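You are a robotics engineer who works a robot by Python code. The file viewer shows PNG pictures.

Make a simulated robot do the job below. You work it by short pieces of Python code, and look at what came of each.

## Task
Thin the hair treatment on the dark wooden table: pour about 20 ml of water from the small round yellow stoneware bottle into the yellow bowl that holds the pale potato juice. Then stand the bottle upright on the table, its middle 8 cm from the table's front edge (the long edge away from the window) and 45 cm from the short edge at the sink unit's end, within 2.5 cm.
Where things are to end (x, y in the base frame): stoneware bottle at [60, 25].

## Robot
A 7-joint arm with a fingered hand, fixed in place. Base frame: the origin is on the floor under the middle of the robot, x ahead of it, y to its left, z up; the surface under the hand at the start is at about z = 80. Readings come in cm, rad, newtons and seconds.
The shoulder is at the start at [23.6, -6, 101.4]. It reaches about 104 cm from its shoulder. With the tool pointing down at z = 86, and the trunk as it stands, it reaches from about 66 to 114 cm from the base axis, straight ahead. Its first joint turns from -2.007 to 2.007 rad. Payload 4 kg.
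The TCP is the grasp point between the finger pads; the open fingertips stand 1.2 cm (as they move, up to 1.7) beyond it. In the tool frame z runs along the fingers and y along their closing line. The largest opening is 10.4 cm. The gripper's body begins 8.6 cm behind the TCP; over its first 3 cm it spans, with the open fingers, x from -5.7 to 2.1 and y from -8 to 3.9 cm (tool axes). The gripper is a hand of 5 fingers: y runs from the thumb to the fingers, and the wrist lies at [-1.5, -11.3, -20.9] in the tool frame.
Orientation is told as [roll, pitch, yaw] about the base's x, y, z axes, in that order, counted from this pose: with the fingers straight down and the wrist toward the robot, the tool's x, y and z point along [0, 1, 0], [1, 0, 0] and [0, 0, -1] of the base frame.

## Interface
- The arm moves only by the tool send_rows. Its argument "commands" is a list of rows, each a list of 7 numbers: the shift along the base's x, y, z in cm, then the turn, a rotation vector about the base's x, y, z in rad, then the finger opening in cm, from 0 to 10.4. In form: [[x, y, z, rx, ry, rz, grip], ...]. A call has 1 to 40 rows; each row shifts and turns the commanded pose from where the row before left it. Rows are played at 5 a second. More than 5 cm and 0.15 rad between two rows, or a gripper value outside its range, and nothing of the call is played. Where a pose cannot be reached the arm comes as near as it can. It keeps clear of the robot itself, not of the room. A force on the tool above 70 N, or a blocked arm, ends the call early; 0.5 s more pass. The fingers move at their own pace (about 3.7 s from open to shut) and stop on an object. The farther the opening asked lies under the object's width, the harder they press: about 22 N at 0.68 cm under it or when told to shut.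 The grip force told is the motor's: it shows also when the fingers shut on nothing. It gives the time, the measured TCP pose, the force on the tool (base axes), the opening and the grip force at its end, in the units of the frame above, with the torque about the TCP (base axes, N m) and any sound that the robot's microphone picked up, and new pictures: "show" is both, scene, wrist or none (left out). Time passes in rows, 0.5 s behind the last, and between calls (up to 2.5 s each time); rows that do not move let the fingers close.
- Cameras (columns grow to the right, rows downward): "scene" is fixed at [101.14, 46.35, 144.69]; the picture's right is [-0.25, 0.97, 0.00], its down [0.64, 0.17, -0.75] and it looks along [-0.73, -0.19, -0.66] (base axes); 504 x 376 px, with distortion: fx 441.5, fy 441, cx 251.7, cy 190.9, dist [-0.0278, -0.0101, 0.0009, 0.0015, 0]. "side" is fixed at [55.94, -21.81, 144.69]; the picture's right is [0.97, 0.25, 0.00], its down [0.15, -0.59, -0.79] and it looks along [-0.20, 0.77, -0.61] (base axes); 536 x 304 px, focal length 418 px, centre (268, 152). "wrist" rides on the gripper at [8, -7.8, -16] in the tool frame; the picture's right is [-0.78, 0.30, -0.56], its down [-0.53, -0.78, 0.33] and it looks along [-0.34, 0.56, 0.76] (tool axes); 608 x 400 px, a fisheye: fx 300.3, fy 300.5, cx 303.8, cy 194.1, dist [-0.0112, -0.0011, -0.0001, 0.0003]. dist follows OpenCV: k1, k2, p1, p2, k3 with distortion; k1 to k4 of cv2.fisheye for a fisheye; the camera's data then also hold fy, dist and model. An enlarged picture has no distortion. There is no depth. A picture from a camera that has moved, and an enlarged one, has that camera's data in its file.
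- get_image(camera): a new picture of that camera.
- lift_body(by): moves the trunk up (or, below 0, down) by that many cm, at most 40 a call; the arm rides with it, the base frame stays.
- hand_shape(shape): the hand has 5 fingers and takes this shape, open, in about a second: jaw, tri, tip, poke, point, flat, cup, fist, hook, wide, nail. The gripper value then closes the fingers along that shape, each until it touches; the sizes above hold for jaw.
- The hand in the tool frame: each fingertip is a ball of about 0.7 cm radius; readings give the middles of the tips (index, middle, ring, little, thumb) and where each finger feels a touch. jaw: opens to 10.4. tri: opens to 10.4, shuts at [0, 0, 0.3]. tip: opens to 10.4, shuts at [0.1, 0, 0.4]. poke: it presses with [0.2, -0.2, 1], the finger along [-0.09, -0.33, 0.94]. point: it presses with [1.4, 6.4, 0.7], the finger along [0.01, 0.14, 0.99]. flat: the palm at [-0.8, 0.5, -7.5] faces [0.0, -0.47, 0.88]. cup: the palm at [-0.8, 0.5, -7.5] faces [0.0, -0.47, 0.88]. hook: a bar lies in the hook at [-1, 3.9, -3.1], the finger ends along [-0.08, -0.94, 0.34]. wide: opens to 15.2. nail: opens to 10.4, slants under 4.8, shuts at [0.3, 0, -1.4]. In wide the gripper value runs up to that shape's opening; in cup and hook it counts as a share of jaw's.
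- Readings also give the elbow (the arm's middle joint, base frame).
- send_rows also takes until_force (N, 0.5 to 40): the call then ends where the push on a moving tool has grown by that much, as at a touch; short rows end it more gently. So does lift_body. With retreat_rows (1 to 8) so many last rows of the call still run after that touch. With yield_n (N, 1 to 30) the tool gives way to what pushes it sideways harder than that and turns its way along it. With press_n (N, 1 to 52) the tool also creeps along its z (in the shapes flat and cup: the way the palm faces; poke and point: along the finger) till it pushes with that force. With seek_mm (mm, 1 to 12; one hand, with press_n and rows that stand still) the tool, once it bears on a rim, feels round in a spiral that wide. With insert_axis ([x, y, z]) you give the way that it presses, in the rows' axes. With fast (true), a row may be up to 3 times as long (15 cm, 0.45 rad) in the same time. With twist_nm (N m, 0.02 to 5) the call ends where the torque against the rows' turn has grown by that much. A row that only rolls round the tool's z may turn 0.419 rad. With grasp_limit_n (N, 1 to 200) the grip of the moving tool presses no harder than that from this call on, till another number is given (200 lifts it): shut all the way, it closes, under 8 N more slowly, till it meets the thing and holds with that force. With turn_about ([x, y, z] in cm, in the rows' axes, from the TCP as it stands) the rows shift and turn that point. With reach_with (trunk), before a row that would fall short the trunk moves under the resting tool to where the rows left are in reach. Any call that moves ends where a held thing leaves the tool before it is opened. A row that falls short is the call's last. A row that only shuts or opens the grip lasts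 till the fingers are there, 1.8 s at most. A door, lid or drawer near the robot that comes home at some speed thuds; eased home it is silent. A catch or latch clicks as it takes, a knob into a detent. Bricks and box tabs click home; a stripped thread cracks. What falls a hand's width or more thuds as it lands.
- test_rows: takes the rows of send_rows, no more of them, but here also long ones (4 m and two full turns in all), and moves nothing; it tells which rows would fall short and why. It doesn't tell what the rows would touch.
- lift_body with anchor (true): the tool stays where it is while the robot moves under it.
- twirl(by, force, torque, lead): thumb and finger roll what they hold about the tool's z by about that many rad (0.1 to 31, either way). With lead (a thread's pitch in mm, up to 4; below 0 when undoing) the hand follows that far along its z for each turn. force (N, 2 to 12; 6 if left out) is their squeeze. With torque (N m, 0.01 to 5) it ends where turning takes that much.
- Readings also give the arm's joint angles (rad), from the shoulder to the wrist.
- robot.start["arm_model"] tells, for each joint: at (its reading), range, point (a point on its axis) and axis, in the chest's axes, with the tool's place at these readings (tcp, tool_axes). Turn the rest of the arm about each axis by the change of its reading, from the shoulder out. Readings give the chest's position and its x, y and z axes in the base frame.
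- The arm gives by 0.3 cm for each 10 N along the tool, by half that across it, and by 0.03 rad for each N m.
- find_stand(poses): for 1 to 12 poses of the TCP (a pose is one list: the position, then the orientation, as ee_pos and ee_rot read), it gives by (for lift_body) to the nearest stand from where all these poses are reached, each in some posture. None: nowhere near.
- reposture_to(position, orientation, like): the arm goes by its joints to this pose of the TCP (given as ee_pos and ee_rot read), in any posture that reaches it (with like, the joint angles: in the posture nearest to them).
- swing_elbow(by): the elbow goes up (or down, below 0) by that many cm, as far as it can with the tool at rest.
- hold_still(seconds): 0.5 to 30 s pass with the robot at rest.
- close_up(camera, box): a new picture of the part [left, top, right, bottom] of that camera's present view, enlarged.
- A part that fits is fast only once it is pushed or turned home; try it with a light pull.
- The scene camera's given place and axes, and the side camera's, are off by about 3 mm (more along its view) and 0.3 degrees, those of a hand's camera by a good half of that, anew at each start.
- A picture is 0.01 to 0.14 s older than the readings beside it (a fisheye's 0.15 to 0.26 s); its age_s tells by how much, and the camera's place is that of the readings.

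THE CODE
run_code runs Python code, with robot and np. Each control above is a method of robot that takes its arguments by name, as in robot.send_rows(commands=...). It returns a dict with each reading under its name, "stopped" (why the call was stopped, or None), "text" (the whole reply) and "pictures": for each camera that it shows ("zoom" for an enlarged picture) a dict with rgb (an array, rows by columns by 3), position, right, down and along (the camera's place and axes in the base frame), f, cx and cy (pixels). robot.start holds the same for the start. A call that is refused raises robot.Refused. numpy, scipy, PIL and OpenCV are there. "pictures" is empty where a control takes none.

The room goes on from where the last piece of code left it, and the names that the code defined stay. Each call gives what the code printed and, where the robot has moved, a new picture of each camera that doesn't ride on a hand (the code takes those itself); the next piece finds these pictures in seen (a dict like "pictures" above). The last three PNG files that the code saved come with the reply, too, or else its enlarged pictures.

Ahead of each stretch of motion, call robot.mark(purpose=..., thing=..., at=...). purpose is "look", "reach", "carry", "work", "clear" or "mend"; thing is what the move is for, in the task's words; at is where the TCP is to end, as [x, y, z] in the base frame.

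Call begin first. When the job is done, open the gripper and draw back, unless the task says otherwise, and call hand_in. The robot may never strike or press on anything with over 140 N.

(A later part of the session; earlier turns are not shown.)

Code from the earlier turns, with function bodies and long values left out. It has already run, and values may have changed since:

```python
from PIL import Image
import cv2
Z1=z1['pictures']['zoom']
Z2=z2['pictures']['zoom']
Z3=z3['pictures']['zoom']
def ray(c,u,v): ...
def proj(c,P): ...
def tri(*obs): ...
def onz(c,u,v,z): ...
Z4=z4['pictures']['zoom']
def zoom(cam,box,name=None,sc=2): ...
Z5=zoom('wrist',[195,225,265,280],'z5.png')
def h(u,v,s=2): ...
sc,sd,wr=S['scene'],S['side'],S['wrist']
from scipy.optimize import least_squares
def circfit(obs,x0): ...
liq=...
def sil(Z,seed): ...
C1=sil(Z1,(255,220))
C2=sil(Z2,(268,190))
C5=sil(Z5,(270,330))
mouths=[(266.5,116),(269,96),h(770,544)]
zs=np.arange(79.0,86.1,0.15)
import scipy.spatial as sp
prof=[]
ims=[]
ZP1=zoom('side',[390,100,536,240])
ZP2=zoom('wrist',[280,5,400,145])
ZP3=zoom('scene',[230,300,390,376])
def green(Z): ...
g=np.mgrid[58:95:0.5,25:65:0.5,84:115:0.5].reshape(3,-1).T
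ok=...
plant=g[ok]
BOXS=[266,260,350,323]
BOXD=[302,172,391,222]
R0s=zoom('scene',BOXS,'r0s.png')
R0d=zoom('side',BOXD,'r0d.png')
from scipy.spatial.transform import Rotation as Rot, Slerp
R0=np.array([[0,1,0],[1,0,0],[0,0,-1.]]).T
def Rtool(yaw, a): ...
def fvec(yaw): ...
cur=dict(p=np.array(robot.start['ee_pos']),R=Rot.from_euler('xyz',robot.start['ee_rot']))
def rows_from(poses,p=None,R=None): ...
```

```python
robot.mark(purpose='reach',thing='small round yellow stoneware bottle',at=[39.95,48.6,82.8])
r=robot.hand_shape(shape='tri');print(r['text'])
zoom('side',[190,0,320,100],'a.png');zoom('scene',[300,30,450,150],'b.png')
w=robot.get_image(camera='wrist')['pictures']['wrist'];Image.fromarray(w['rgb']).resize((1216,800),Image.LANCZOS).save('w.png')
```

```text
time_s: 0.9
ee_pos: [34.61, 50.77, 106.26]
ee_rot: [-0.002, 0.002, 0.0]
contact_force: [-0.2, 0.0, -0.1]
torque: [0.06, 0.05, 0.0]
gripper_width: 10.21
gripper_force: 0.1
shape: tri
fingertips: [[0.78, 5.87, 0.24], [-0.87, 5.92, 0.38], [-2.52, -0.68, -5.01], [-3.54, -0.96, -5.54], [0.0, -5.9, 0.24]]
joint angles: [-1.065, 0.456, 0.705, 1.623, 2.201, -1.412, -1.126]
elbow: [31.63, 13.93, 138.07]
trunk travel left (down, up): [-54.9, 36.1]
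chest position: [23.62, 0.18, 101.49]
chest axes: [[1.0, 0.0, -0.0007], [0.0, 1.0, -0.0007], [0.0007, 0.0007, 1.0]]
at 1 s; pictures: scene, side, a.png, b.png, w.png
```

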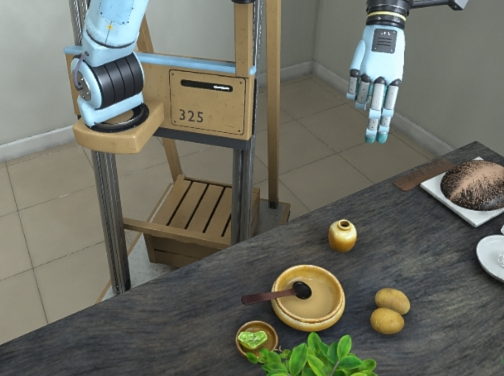

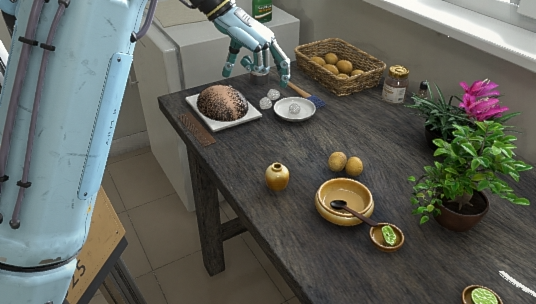

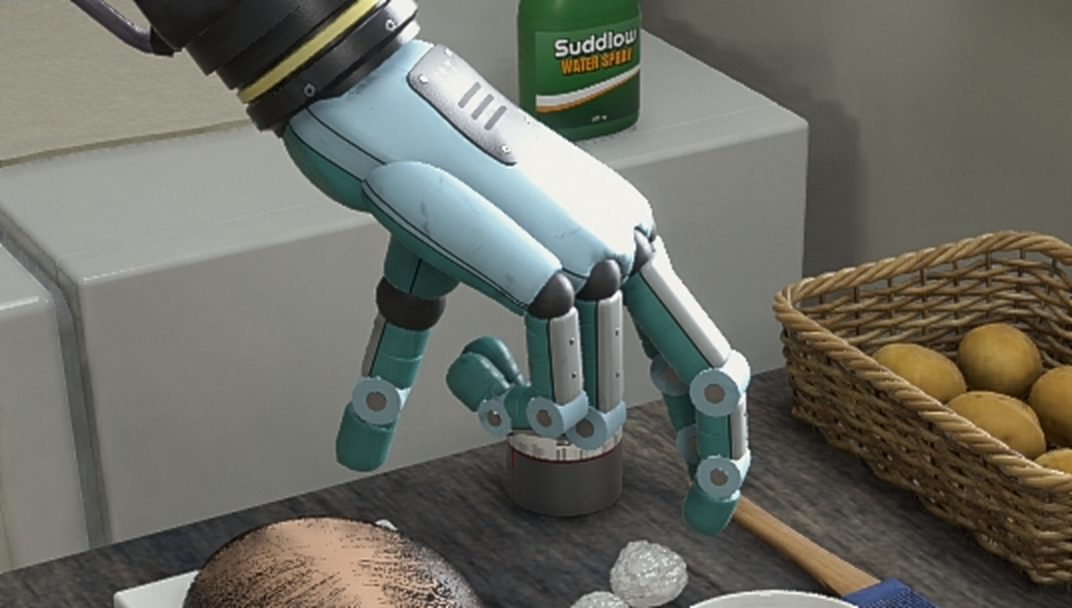

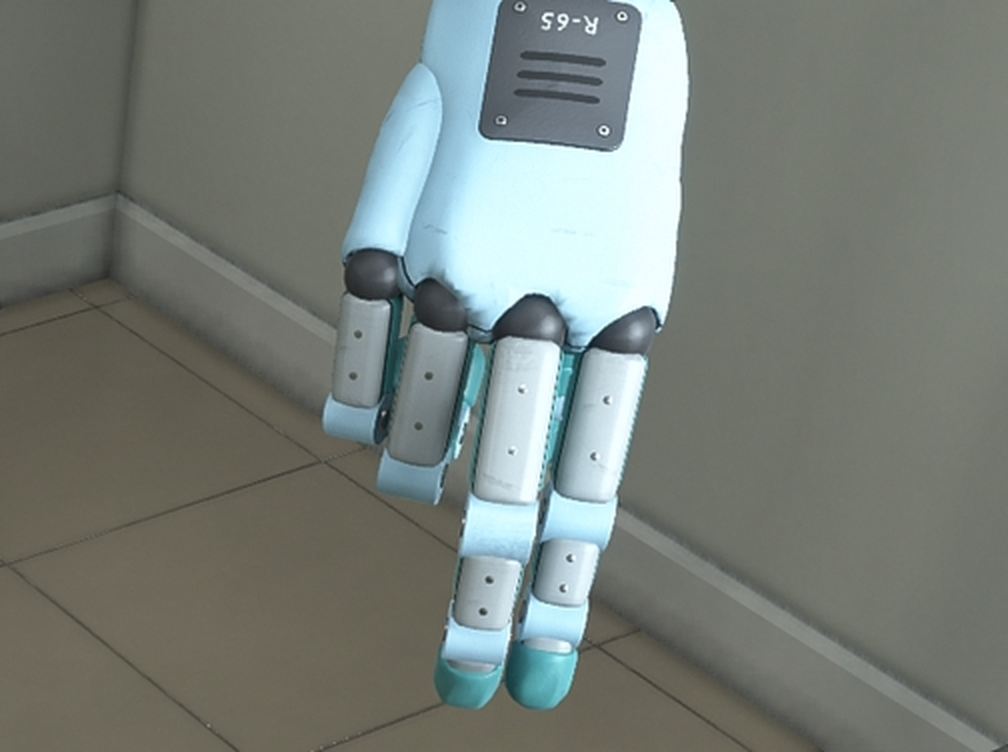

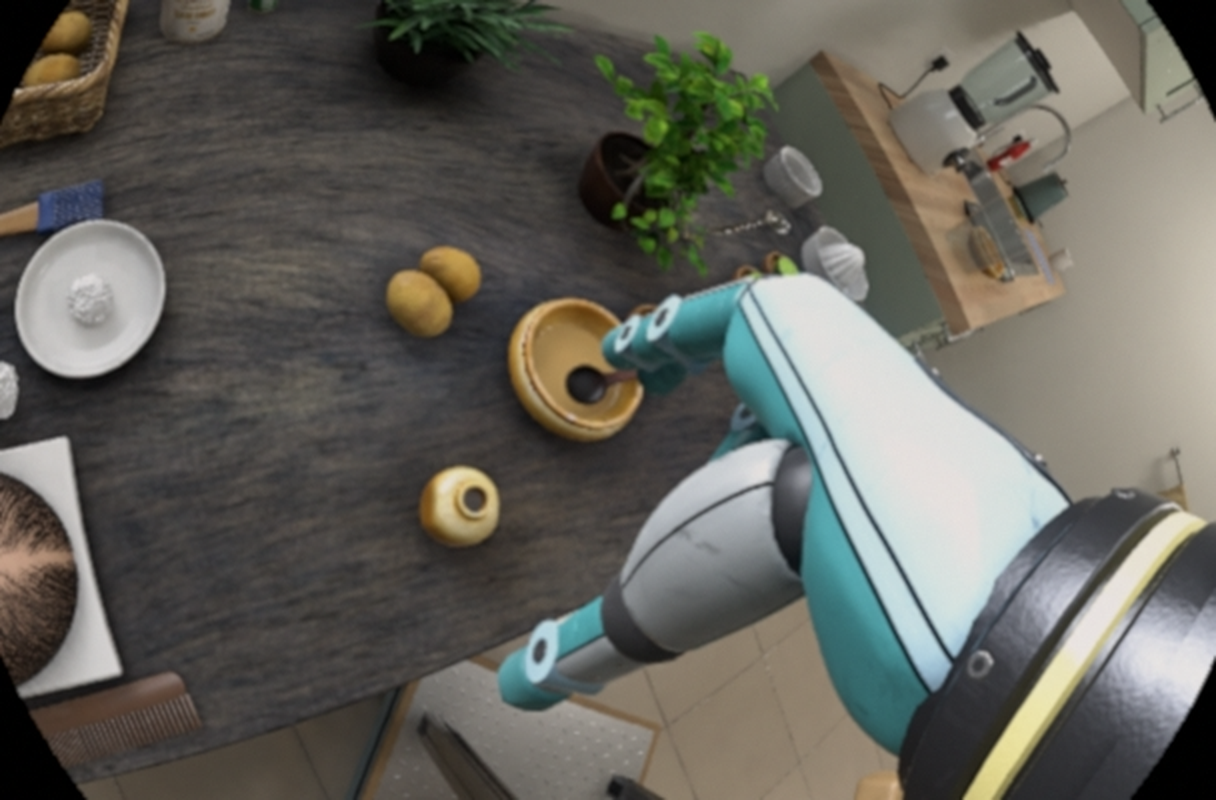

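```python
def ease(n): t=np.arange(1,n+1)/n;return t*t*(3-2*t)
def bez(P,s):
    P=[np.array(p,float) for p in P]
    while len(P)>1:P=[a+(b-a)*s for a,b in zip(P,P[1:])]
    return P[0]
def path(ctrl,Q,g,n,p=None,R=None):
    p=cur['p'] if p is None else p;R=cur['R'] if R is None else R
    sl=Slerp([0,1],Rot.concatenate([R,Q]))
    return [(bez([p]+list(ctrl),s),sl(min(s,1)),g) for s in ease(n)]
def play(poses,**k):
    r=robot.send_rows(commands=rows_from(poses),**k)
    if r['stopped']:
        cur['p']=np.array(r['ee_pos']);cur['R']=Rot.from_euler('xyz',r['ee_rot']);print('STOPPED',r['stopped'])
    else: cur['p']=np.array(poses[-1][0],float);cur['R']=poses[-1][1]
    return r
def save(pic,name,sc=2):
    im=Image.fromarray(pic['rgb']);im.resize((im.width*sc,im.height*sc),Image.LANCZOS).save(name)
YAW=30;A=45;f=fvec(YAW);Rg=Rtool(YAW,A);Mg=Rg.as_matrix()@R0;zt=Mg[:,2]
G=np.array([39.95,48.6,82.75])
pre=G-6*zt+[0,0,1.5]
ps=path([pre-5*zt+[0,0,3],pre],Rg,8.6,14)
print(robot.test_rows(commands=rows_from(ps+[(G,Rg,8.6)]))['text'])
r=play(ps,show='wrist');print(r['text'])
W1=robot.get_image(camera='wrist')['pictures']['wrist'];save(W1,'w.png')
u,v=proj(W1,[39.95,48.6,83])[0];print(u,v)
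Z7=zoom('wrist',[int(u-55),int(v-55),int(u+55),int(v+55)],'z7.png')
```

```text
every row is in reach
fingertips at the last pose, as now bent (base frame): [[44.6, 52.1, 83.2], [45.2, 51.1, 81.9], [41.9, 43.5, 84.6], [42.4, 42.4, 84.2], [34.7, 45.7, 82.7]]
time_s: 5.1
ee_pos: [41.96, 44.85, 88.61]
ee_rot: [0.785, -0.002, 0.522]
contact_force: [-0.7, -0.8, -0.1]
torque: [0.02, 0.0, 0.01]
gripper_width: 8.82
gripper_force: 0.2
shape: tri
fingertips: [[0.82, 5.01, 0.39], [-0.87, 5.05, 0.39], [-2.57, -0.72, -5.51], [-3.66, -0.78, -6.21], [-0.05, -5.06, 0.32]]
joint angles: [-0.346, 0.641, 0.867, 2.435, 0.201, -0.716, 0.391]
elbow: [48.46, 6.35, 133.95]
joints allow a turn about the tool's z of: [0.698, -6.283]
trunk travel left (down, up): [-54.9, 36.1]
chest position: [23.65, 0.15, 101.49]
chest axes: [[1.0, 0.0, -0.0009], [0.0, 1.0, -0.0003], [0.0009, 0.0003, 1.0]]
261.05469697418704 269.1596601719467
at 5 s; pictures: scene, side, w.png, z7.png
```

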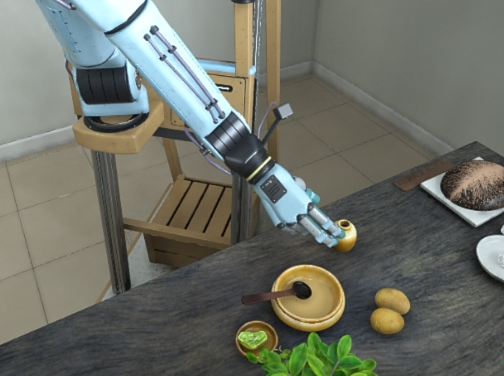

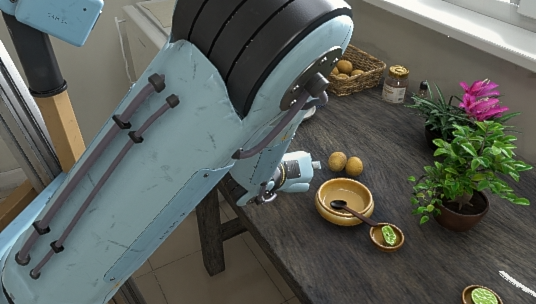

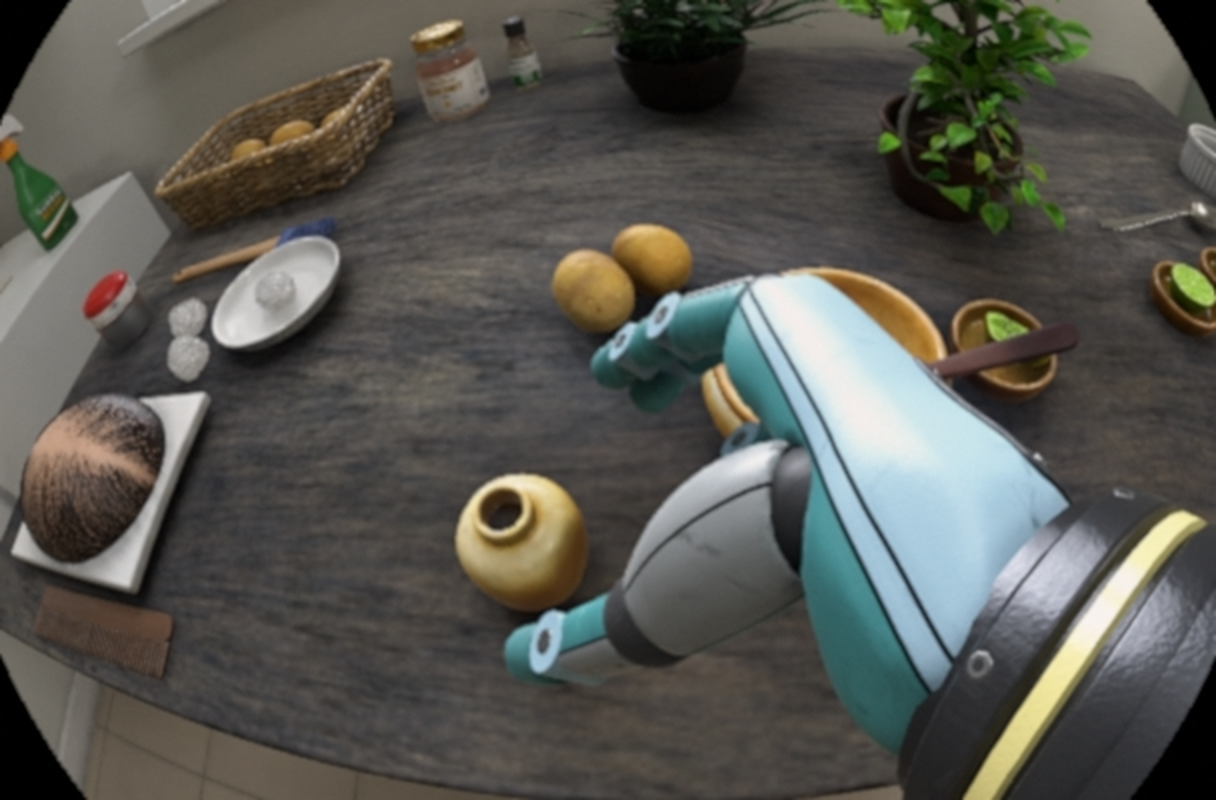

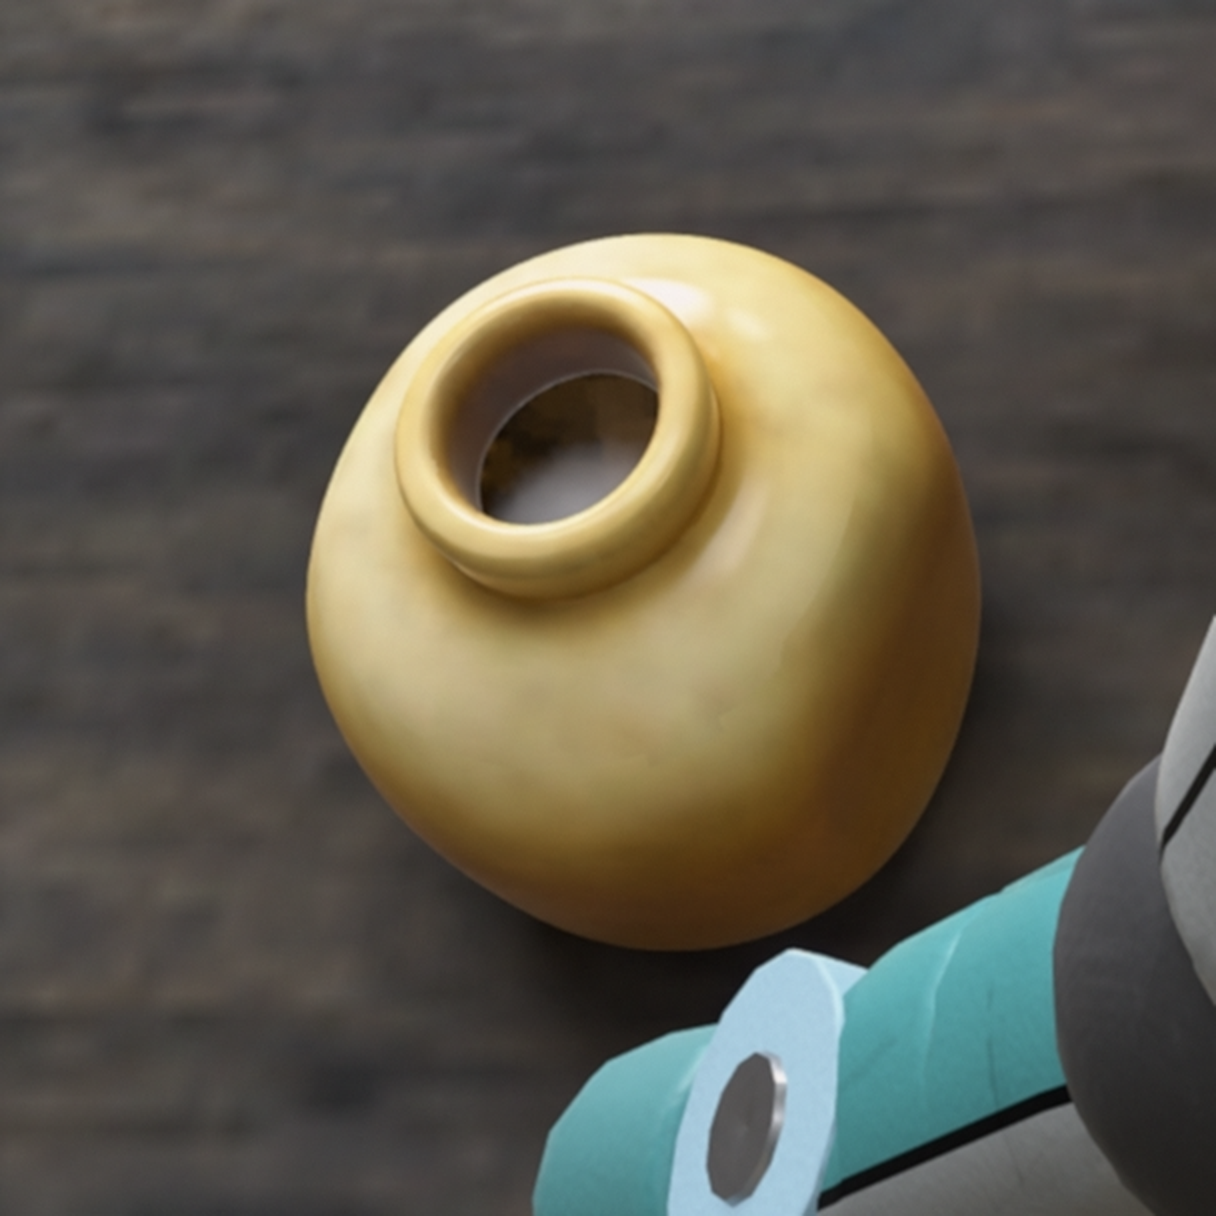

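```python
m7=h(549,416)
print(tri((Z5,*h(770,544)),(Z7,*m7)))
print(tri((Z1,266.5,116),(Z2,269,96),(Z5,*h(770,544)),(Z7,*m7)))
print(onz(Z7,*m7,85.55),Z7['position'])
print('tile',tri((W1,*h(133,590)),(wr,*h(121,672))),tri((W1,*h(205,393)),(wr,*h(67,437))))
print('spoon end',tri((Z3,69,170),(Z4,*h(648,390)),(W1,*h(1077,334))))
C7=sil(Z7,(320,320))
for Z,C,mo in ((Z7,C7,m7),):
    ctr=onz(Z,*mo,85.55)
    rs=[ray(Z,*p) for p in C];o=rs[0][0];D=np.array([r[1] for r in rs])
    for z in zs[::2]:
        P=o+D*((z-o[2])/D[:,2])[:,None];print(round(z,2),np.hypot(*(P[:,:2]-ctr[:2]).T).min().round(2),end='; ')
print()
# inner radius of neck
for p,z in [((660,400),85.4),((610,490),85.4),((525,524),85.4),((480,510),85.4)]:
    print((onz(Z7,*h(*p),z)-ctr).round(2),np.hypot(*(onz(Z7,*h(*p),z)-ctr)[:2]).round(2))
for z in (84.4,84.6,84.8):
    print(z,[np.hypot(*(onz(Z7,*h(*p),z)-ctr)[:2]).round(2) for p in [(655,388),(600,372),(530,400),(490,445),(480,505)]])
```

```text
(array([39.93, 48.66, 85.62]), [np.float64(0.01), np.float64(0.01)])
(array([39.9 , 48.61, 85.58]), [np.float64(0.22), np.float64(0.21), np.float64(0.07), np.float64(0.06)])
[39.92 48.7  85.55] [ 38.21  36.09 105.47]
tile (array([18.33, 64.16, 81.3 ]), [np.float64(0.08), np.float64(0.08)]) (array([29.02, 74.73, 81.83]), [np.float64(0.03), np.float64(0.03)])
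spoon end (array([62.24, 34.57, 87.1 ]), [np.float64(0.21), np.float64(0.26), np.float64(0.17)])
79.0 1.9; 79.3 2.01; 79.6 2.12; 79.9 2.22; 80.2 2.32; 80.5 2.41; 80.8 2.49; 81.1 2.57; 81.4 2.64; 81.7 2.69; 82.0 2.72; 82.3 2.75; 82.6 2.77; 82.9 2.77; 83.2 2.74; 83.5 2.7; 83.8 2.54; 84.1 2.37; 84.4 2.19; 84.7 2.01; 85.0 1.8; 85.3 1.59; 85.6 1.37; 85.9 1.16; 
[ 0.72 -0.46 -0.15] 0.85
[-0.02 -0.78 -0.15] 0.78
[-0.65 -0.51 -0.15] 0.83
[-0.84 -0.15 -0.15] 0.85
84.4 [np.float64(0.92), np.float64(0.97), np.float64(0.97), np.float64(0.98), np.float64(0.92)]
84.6 [np.float64(0.86), np.float64(0.87), np.float64(0.84), np.float64(0.86), np.float64(0.87)]
84.8 [np.float64(0.83), np.float64(0.77), np.float64(0.71), np.float64(0.76), np.float64(0.82)]
at 5 s; pictures: none, as the robot has not moved
```

```python
G=np.array([40.08,48.57,82.65])
r=play(path([G-2.5*zt,G],Rg,7.6,7),until_force=6);print(r['text'])
if not r['stopped']:
    r=robot.send_rows(commands=[[0,0,0,0,0,0,0]]*3,grasp_limit_n=12);print(r['text'])
rg=r
W2=robot.get_image(camera='wrist')['pictures']['wrist']
u,v=proj(W2,[39.95,48.6,83])[0];print(u,v)
BOXW=[int(u-85),int(v-85),int(u+85),int(v+85)]
Z8=zoom('wrist',BOXW,'z8.png')
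Z9=zoom('scene',[290,195,390,270],'z9.png')
```

```text
time_s: 8.5
ee_pos: [39.97, 48.61, 82.77]
ee_rot: [0.785, -0.002, 0.522]
contact_force: [0.0, 0.2, 0.8]
torque: [0.0, -0.02, 0.0]
gripper_width: 7.82
gripper_force: 0.0
shape: tri
fingertips: [[0.73, 4.44, 0.4], [-0.93, 4.52, 0.36], [-2.57, -0.72, -5.51], [-3.61, -0.83, -6.27], [0.06, -4.61, 0.31]]
joint angles: [-0.513, 0.826, 0.782, 2.358, 0.23, -0.859, 0.333]
elbow: [50.88, 12.68, 128.38]
joints allow a turn about the tool's z of: [5.585, -6.109]
trunk travel left (down, up): [-54.9, 36.1]
chest position: [23.65, 0.16, 101.49]
chest axes: [[1.0, 0.0, -0.0009], [0.0, 1.0, -0.0005], [0.0009, 0.0005, 1.0]]
time_s: 10.9
ee_pos: [39.99, 48.61, 82.75]
ee_rot: [0.785, -0.002, 0.522]
contact_force: [0.7, 0.7, -0.3]
mean force: [0.06, -0.08, 0.05]
torque: [-0.03, -0.02, -0.03]
gripper_width: 4.64
gripper_force: 11.8
shape: tri
fingertips: [[0.98, 2.96, 0.43], [-0.89, 3.0, 0.38], [-2.48, -0.68, -6.32], [-3.62, -0.7, -6.8], [-0.03, -3.32, 0.26]]
touch: [[0.81, 2.39, 0.33], [-0.73, 2.54, 0.43], -, -, [0.09, -2.85, 0.28]]
joint angles: [-0.513, 0.826, 0.78, 2.358, 0.23, -0.859, 0.333]
elbow: [51.06, 12.68, 127.8]
joints allow a turn about the tool's z of: [5.585, -6.109]
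trunk travel left (down, up): [-54.9, 36.1]
chest position: [23.65, 0.16, 101.49]
chest axes: [[1.0, 0.0, -0.0009], [0.0, 1.0, -0.0005], [0.0009, 0.0005, 1.0]]
294.6560089536319 247.69264054582146
at 11 s; pictures: scene, side, z8.png, z9.png
```

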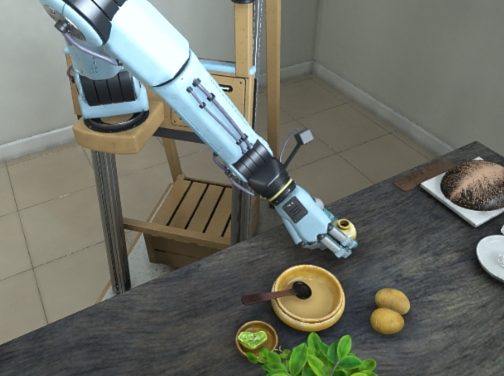

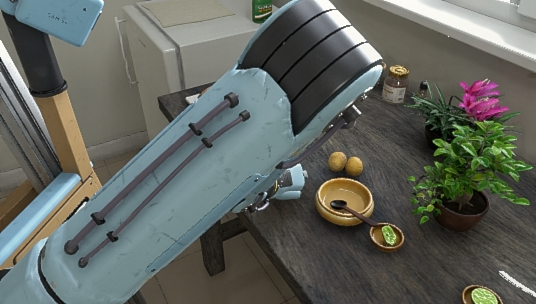

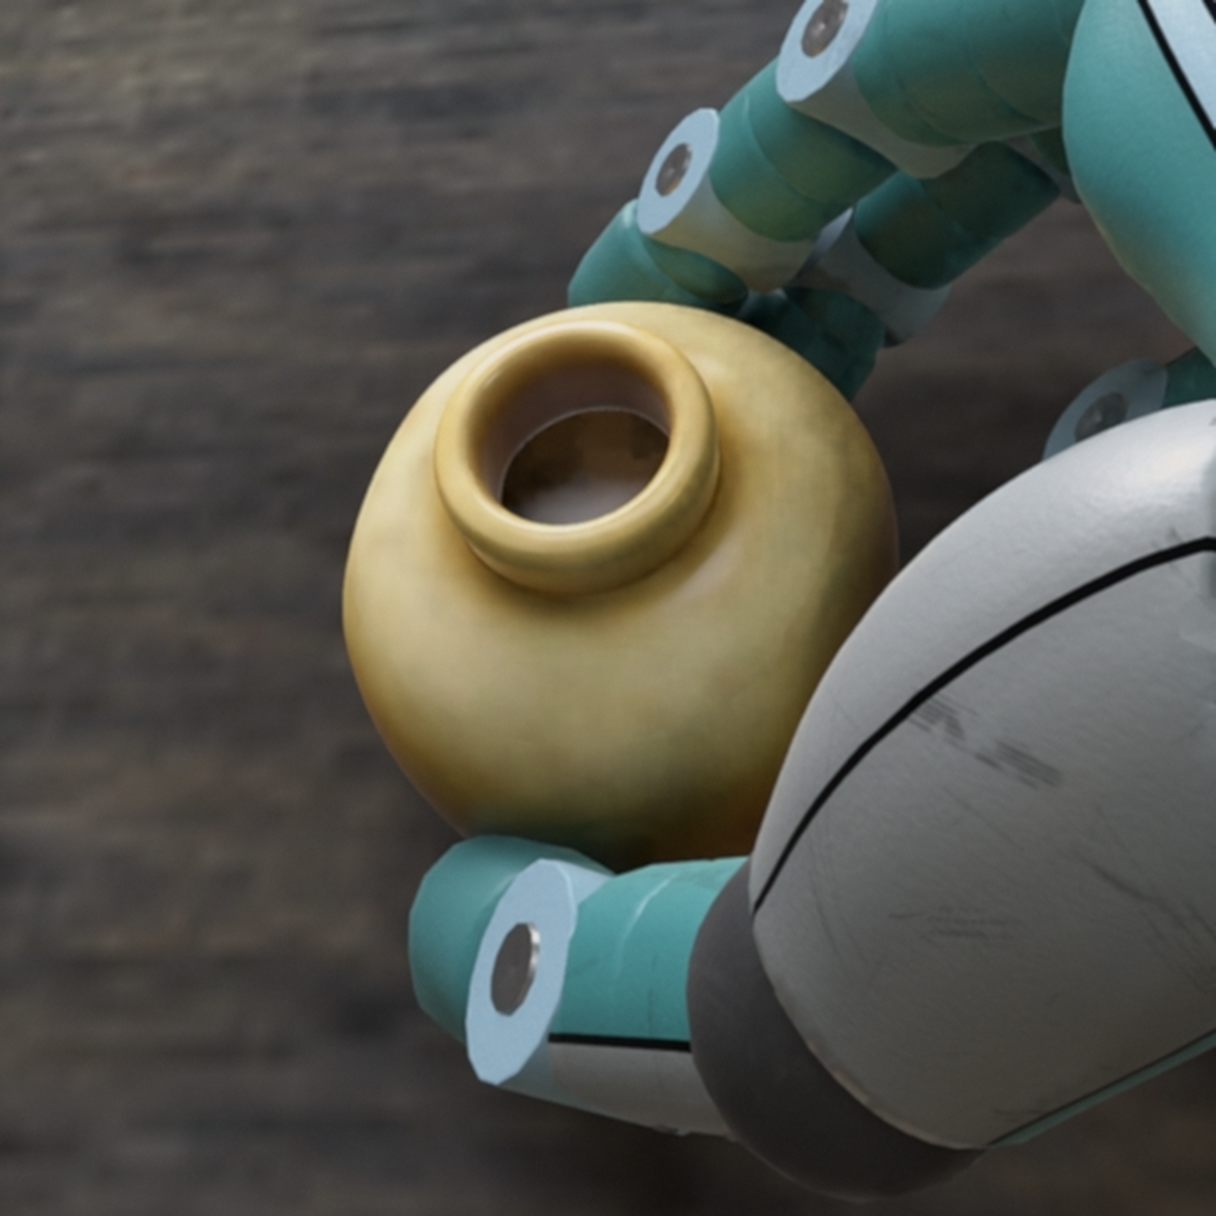

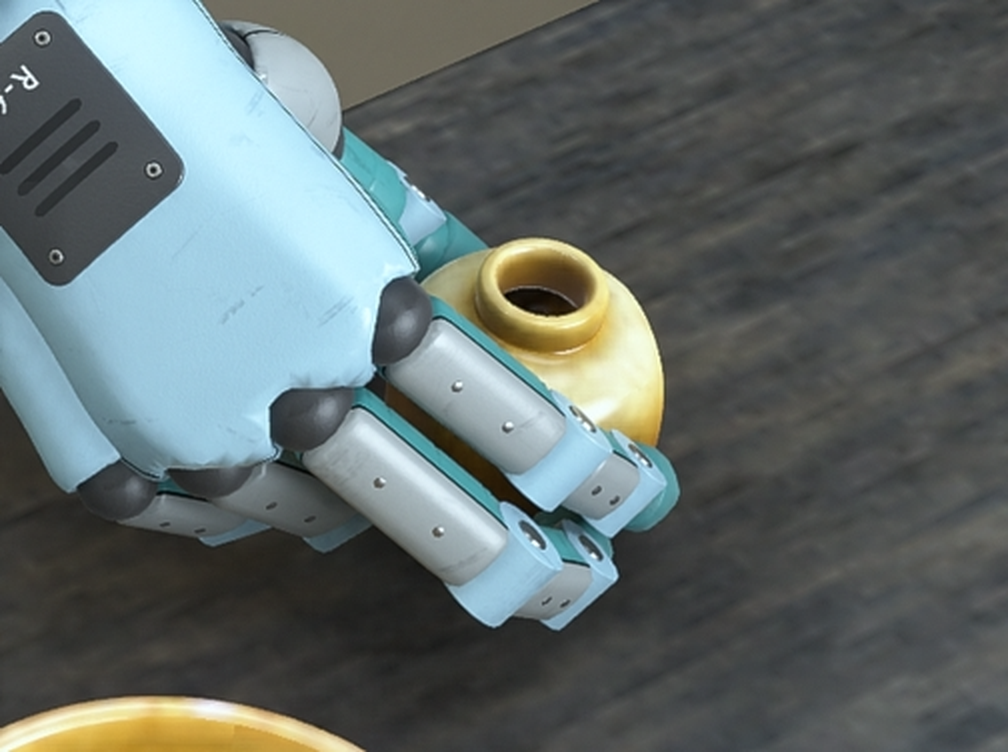

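```python
m8=h(571,436)
M8=onz(Z8,*m8,85.6);print(M8,tri((Z8,*m8),(Z9,*h(544,283))))
def pose(r): return np.array(r['ee_pos']),Rot.from_euler('xyz',r['ee_rot']).as_matrix()@R0
pg,Mm=pose(rg)
mouth_t=Mm.T@(M8-pg);axis_t=Mm.T@[0,0,1];print(mouth_t,axis_t)
for a,b in [((995,217),(968,350)),((890,143),(885,72)),((955,197),(903,222)),((955,197),(910,297)),((1055,213),(968,350)),((995,217),(910,297)),((960,135),(955,120))]:
    print(tri((W1,*h(*a)),(Z4,*h(*b))))
def Vret(wall,t):
    zz=np.array([80.0,80.05,80.5,81.1,81.7,82.3,82.9,83.5,83.9,84.3,84.6,84.85,84.95,85.6])
    ro=np.array([1.9,2.15,2.38,2.56,2.68,2.75,2.76,2.68,2.48,2.15,1.75,1.2,1.2,1.2])
    g=np.mgrid[-2.8:2.8:0.05,-2.8:2.8:0.05,80:85.6:0.05].reshape(3,-1).T+0.025
    rr=np.hypot(g[:,0],g[:,1])
    zq=np.arange(80,85.6,0.01);tree=sp.cKDTree(np.c_[np.interp(zq,zz,ro),zq])
    ins=(rr<np.interp(g[:,2],zz,ro))&(g[:,2]>80+wall)
    ins&=(tree.query(np.c_[rr,g[:,2]])[0]>wall)&(g[:,2]<84.65)|(rr<0.84)
    g=g[ins];out=[]
    for a in np.radians(t):
        hh=(g[:,2]-85.55)*np.cos(a)-(g[:,0]-0.86)*np.sin(a)
        lim=max(0,-0.9*np.cos(a))
        out.append((hh<lim).sum()*0.05**3)
    return np.round(out,1)
T=np.arange(0,125,5);print(T)
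VR={w:Vret(w,T) for w in (0.2,0.35)}
for w in VR:print(w,VR[w])
```

```text
[39.89 48.52 85.6 ] (array([39.94, 48.49, 85.51]), [np.float64(0.08), np.float64(0.08)])
[ 1.99471886 -0.12585744 -2.03613766] [ 0.70682377  0.002      -0.70738685]
(array([71.37, 41.58, 84.64]), [np.float64(0.51), np.float64(0.51)])
(array([68.16, 48.37, 88.55]), [np.float64(0.17), np.float64(0.17)])
(array([69.04, 44.06, 86.44]), [np.float64(0.13), np.float64(0.13)])
(array([69.93, 43.77, 85.03]), [np.float64(1.08), np.float64(1.08)])
(array([70.5 , 38.14, 87.62]), [np.float64(0.27), np.float64(0.27)])
(array([69.3 , 41.37, 86.16]), [np.float64(0.24), np.float64(0.24)])
(array([69.75, 44.74, 90.07]), [np.float64(0.13), np.float64(0.13)])
[  0   5  10  15  20  25  30  35  40  45  50  55  60  65  70  75  80  85
  90  95 100 105 110 115 120]
0.2 [77.7 77.5 77.3 77.2 77.  76.8 76.  74.5 72.2 69.2 65.8 61.4 56.2 50.1
 43.9 37.7 31.8 26.1 20.8 16.9 13.4 10.3  7.8  5.9  4.4]
0.35 [65.4 65.3 65.1 64.9 64.8 64.6 64.2 63.2 61.4 58.9 56.  52.3 47.7 42.4
 36.9 31.4 26.2 21.1 16.5 13.1 10.2  7.5  5.5  3.9  2.8]
at 11 s; pictures: none, as the robot has not moved
```

```python
PP=np.array([59.0,43.1,88.7])
robot.mark(purpose='carry',thing='stoneware bottle, to above the yellow bowl of potato juice',at=PP.tolist())
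ps=[]
for s in ease(20):
    p=bez([G,G+[0,0,9.5],[50,45.5,92],PP],s)
    k=np.clip((s-0.6)/0.4,0,1)
    ps.append((p,Rtool(YAW,A+22*k*k),0))
print(np.array([p for p,_,_ in ps]).round(1).tolist())
r=play(ps);print(r['text'])
def look(tag=''):
    global LW,LS,LD,LF
    LF=robot.get_image(camera='wrist')['pictures']['wrist']
    LW=zoom('wrist',BOXW);LS=zoom('scene',BOXS);LD=zoom('side',BOXD)
    a=np.hstack([LW['rgb'],cv2.resize(LF['rgb'],(924,608))]);Image.fromarray(a).save('lw.png')
    b=np.hstack([cv2.resize(LS['rgb'],(756,564),interpolation=cv2.INTER_CUBIC),cv2.resize(LD['rgb'],(994,564),interpolation=cv2.INTER_CUBIC)]);Image.fromarray(b).save('lb.png')
look()
```

```text
[[40.1, 48.6, 82.9], [40.1, 48.6, 83.4], [40.2, 48.5, 84.3], [40.4, 48.5, 85.3], [40.8, 48.4, 86.4], [41.4, 48.2, 87.5], [42.2, 47.9, 88.5], [43.3, 47.6, 89.4], [44.6, 47.2, 90.0], [46.2, 46.7, 90.5], [47.9, 46.2, 90.7], [49.6, 45.7, 90.7], [51.4, 45.2, 90.6], [53.1, 44.7, 90.3], [54.8, 44.3, 90.0], [56.2, 43.9, 89.6], [57.4, 43.5, 89.3], [58.2, 43.3, 89.0], [58.8, 43.2, 88.8], [59.0, 43.1, 88.7]]
time_s: 15.5
ee_pos: [59.05, 42.99, 88.8]
ee_rot: [0.407, -0.001, 0.52]
contact_force: [0.4, 0.5, -0.3]
torque: [-0.01, 0.02, 0.0]
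gripper_width: 4.64
gripper_force: 12.3
shape: tri
fingertips: [[0.98, 2.96, 0.43], [-0.94, 2.88, 0.4], [-2.49, -0.41, -6.56], [-3.66, -0.6, -7.14], [0.09, -3.37, 0.31]]
touch: [[0.88, 2.44, 0.36], [-0.73, 2.53, 0.28], -, -, [0.22, -2.79, 0.29]]
joint angles: [-0.532, 0.504, 0.393, 2.11, 0.284, -0.19, 0.126]
elbow: [43.29, 7.45, 136.69]
joints allow a turn about the tool's z of: [0.175, -4.189]
trunk travel left (down, up): [-54.9, 36.1]
chest position: [23.65, 0.15, 101.48]
chest axes: [[1.0, 0.0, -0.001], [0.0, 1.0, -0.0004], [0.001, 0.0004, 1.0]]
at 16 s; pictures: scene, side, lw.png, lb.png
```

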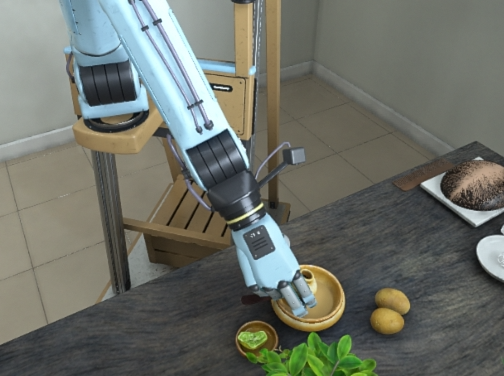

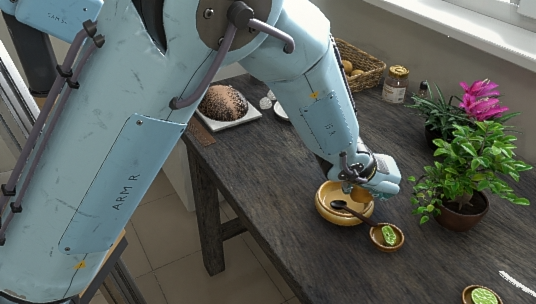

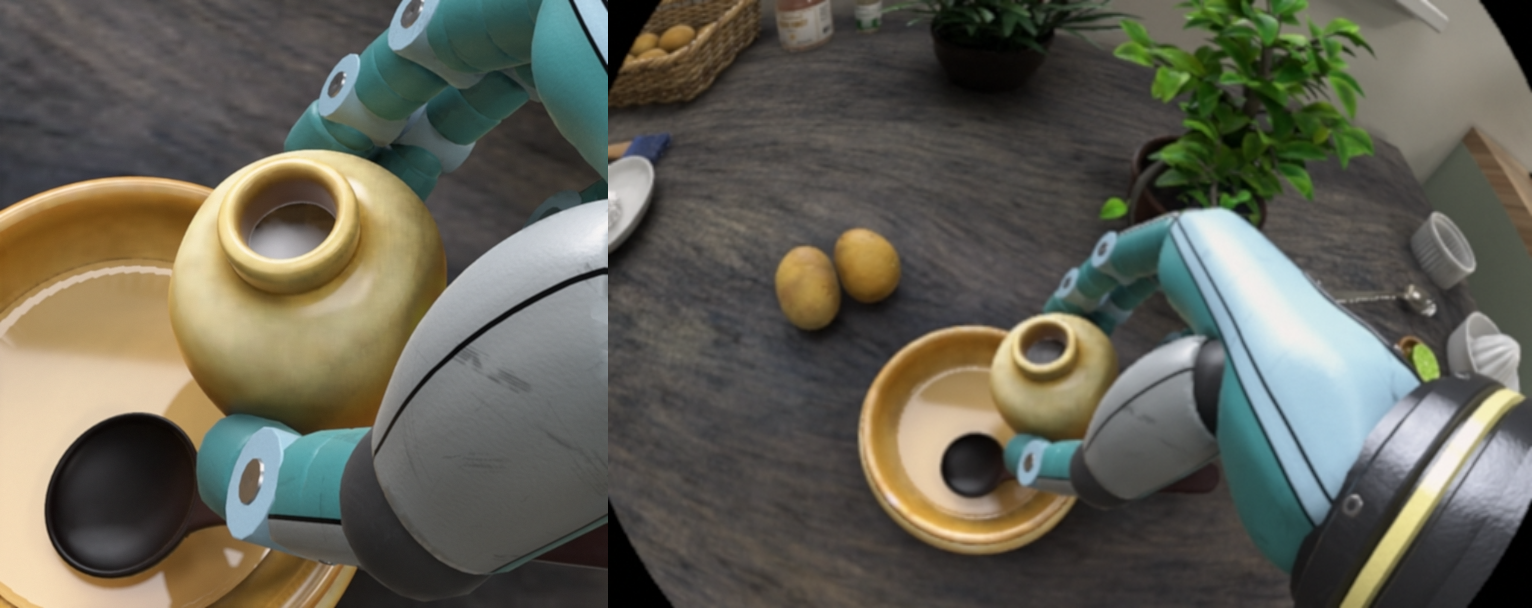

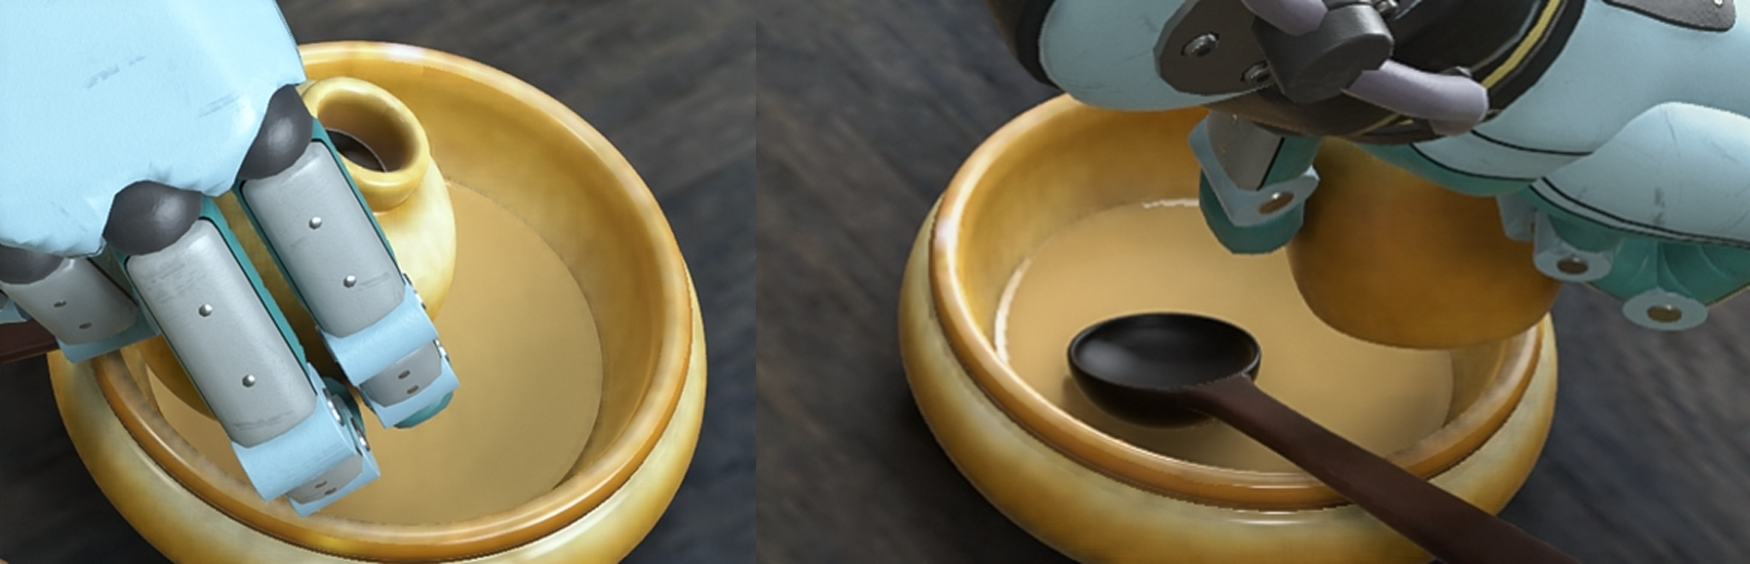

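```python
B0=zoom('wrist',[158,205,328,375],'b0.png')
LS0,LD0=LS,LD
def drawc(Z,circs,sc=2,step=6):
    im=cv2.resize(Z['rgb'],None,fx=sc,fy=sc,interpolation=cv2.INTER_CUBIC)
    for (x,y,z,rr),col in circs:
        a=np.radians(np.arange(0,360,step));P=np.c_[x+rr*np.cos(a),y+rr*np.sin(a),z+0*a]
        for u,v in proj(Z,P): cv2.circle(im,(int(round((u+.5)*sc-.5)),int(round((v+.5)*sc-.5))),1,col,-1)
    return im
print(B0['position'])
```

```text
[ 51.65  39.96 106.66]
at 16 s; pictures: b0.png
```

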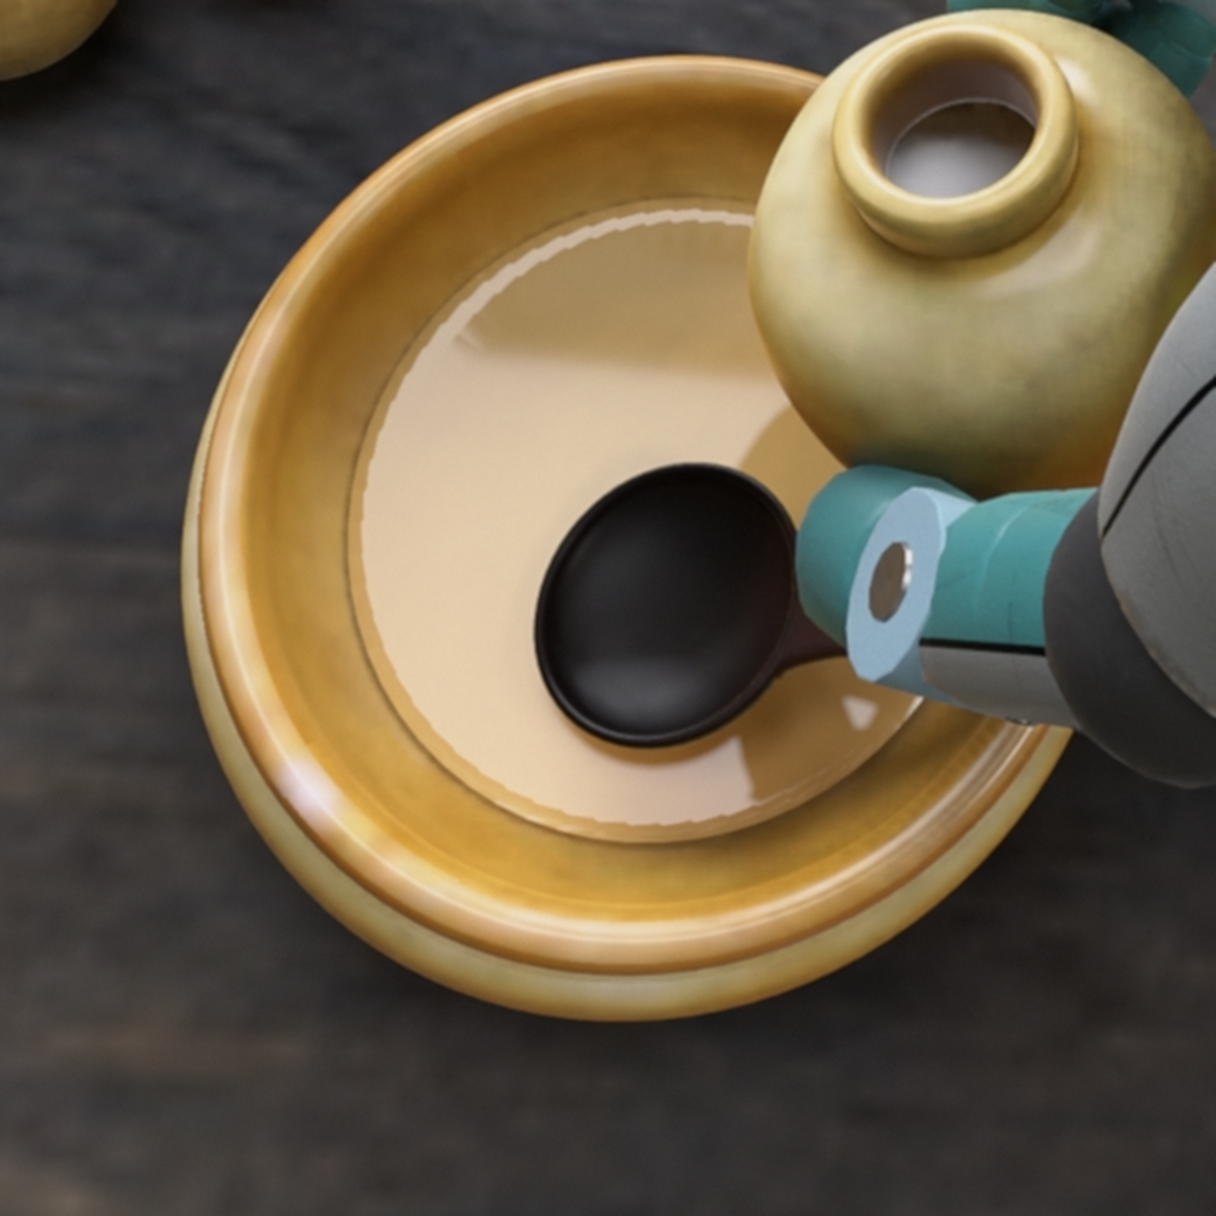

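```python
def fitz(Z,pts,z):
    P=np.array([onz(Z,*h(*p),z) for p in pts])
    s=least_squares(lambda x:np.hypot(P[:,0]-x[0],P[:,1]-x[1])-x[2],[55.8,44.5,4.4]);return np.array([s.x[0],s.x[1],z,s.x[2]]),s.fun.round(2)
lw=[(680,196),(560,222),(470,281),(400,360),(360,450),(348,540),(366,640),(420,741),(500,807),(580,836),(660,842),(760,824),(850,772),(920,708)]
ls=[(470,215),(560,228),(650,262),(720,315),(775,385),(803,470),(800,550),(772,615),(300,262),(240,310),(212,355),(192,460),(210,535)]
ld=[(480,211),(570,226),(660,267),(715,318),(748,385),(748,440),(400,218),(330,246),(285,285),(258,350)]
for Z,p in ((B0,lw),(R0s,ls),(R0d,ld)):print(fitz(Z,p,81.7))
print(circfit([(Z,[h(*q) for q in p]) for Z,p in ((B0,lw),(R0s,ls),(R0d,ld))]+[liq[2]],[55.8,44.5,81.7,4.4]))
cw,cs,cd=[fitz(Z,p,81.7)[0] for Z,p in ((B0,lw),(R0s,ls),(R0d,ld))]
def polar(Z,c,r0=3.6,r1=6.0):
    a=np.radians(np.arange(0,360,0.5));rr=np.arange(r0,r1,0.01)
    P=np.stack([c[0]+np.outer(rr,np.cos(a)),c[1]+np.outer(rr,np.sin(a)),np.full((len(rr),len(a)),c[2])],-1)-Z['position']
    w=P@Z['along'];u=Z['f']*(P@Z['right'])/w+Z['cx'];v=Z['f']*(P@Z['down'])/w+Z['cy']
    return cv2.remap(Z['rgb'],u.astype(np.float32),v.astype(np.float32),cv2.INTER_CUBIC)
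Image.fromarray(np.vstack([polar(B0,cw),polar(R0s,cs),polar(R0d,cd)])).resize((1440,1080)).save('pol.png')
```

```text
(array([55.57571185, 44.39377525, 81.7       ,  4.4930648 ]), array([-0.  ,  0.02, -0.02,  0.01,  0.01, -0.01, -0.02,  0.01,  0.02,
        0.01, -0.01,  0.  , -0.03,  0.02]))
(array([55.79957121, 44.32316342, 81.7       ,  4.36763289]), array([ 0.01, -0.02,  0.01, -0.01, -0.01, -0.01,  0.02,  0.02, -0.  ,
        0.04,  0.01, -0.01, -0.03]))
(array([55.39752274, 44.71466465, 81.7       ,  4.3398324 ]), array([ 0.02,  0.  , -0.  , -0.03, -0.02,  0.03,  0.02, -0.01, -0.01,
       -0.  ]))
(array([55.63, 44.41, 81.77,  4.42]), array([-0.01,  0.03,  0.02,  0.07,  0.09,  0.1 ,  0.09,  0.13,  0.15,
        0.13,  0.11,  0.11,  0.06,  0.09, -0.24, -0.31, -0.29, -0.3 ,
       -0.25, -0.2 , -0.1 , -0.03, -0.14, -0.03, -0.01,  0.06,  0.1 ,
        0.2 ,  0.1 , -0.02, -0.16, -0.27, -0.31,  0.25,  0.23,  0.19,
        0.13,  0.22,  0.06,  0.02,  0.28,  0.06,  0.03, -0.17, -0.25]))
at 16 s; pictures: pol.png
```

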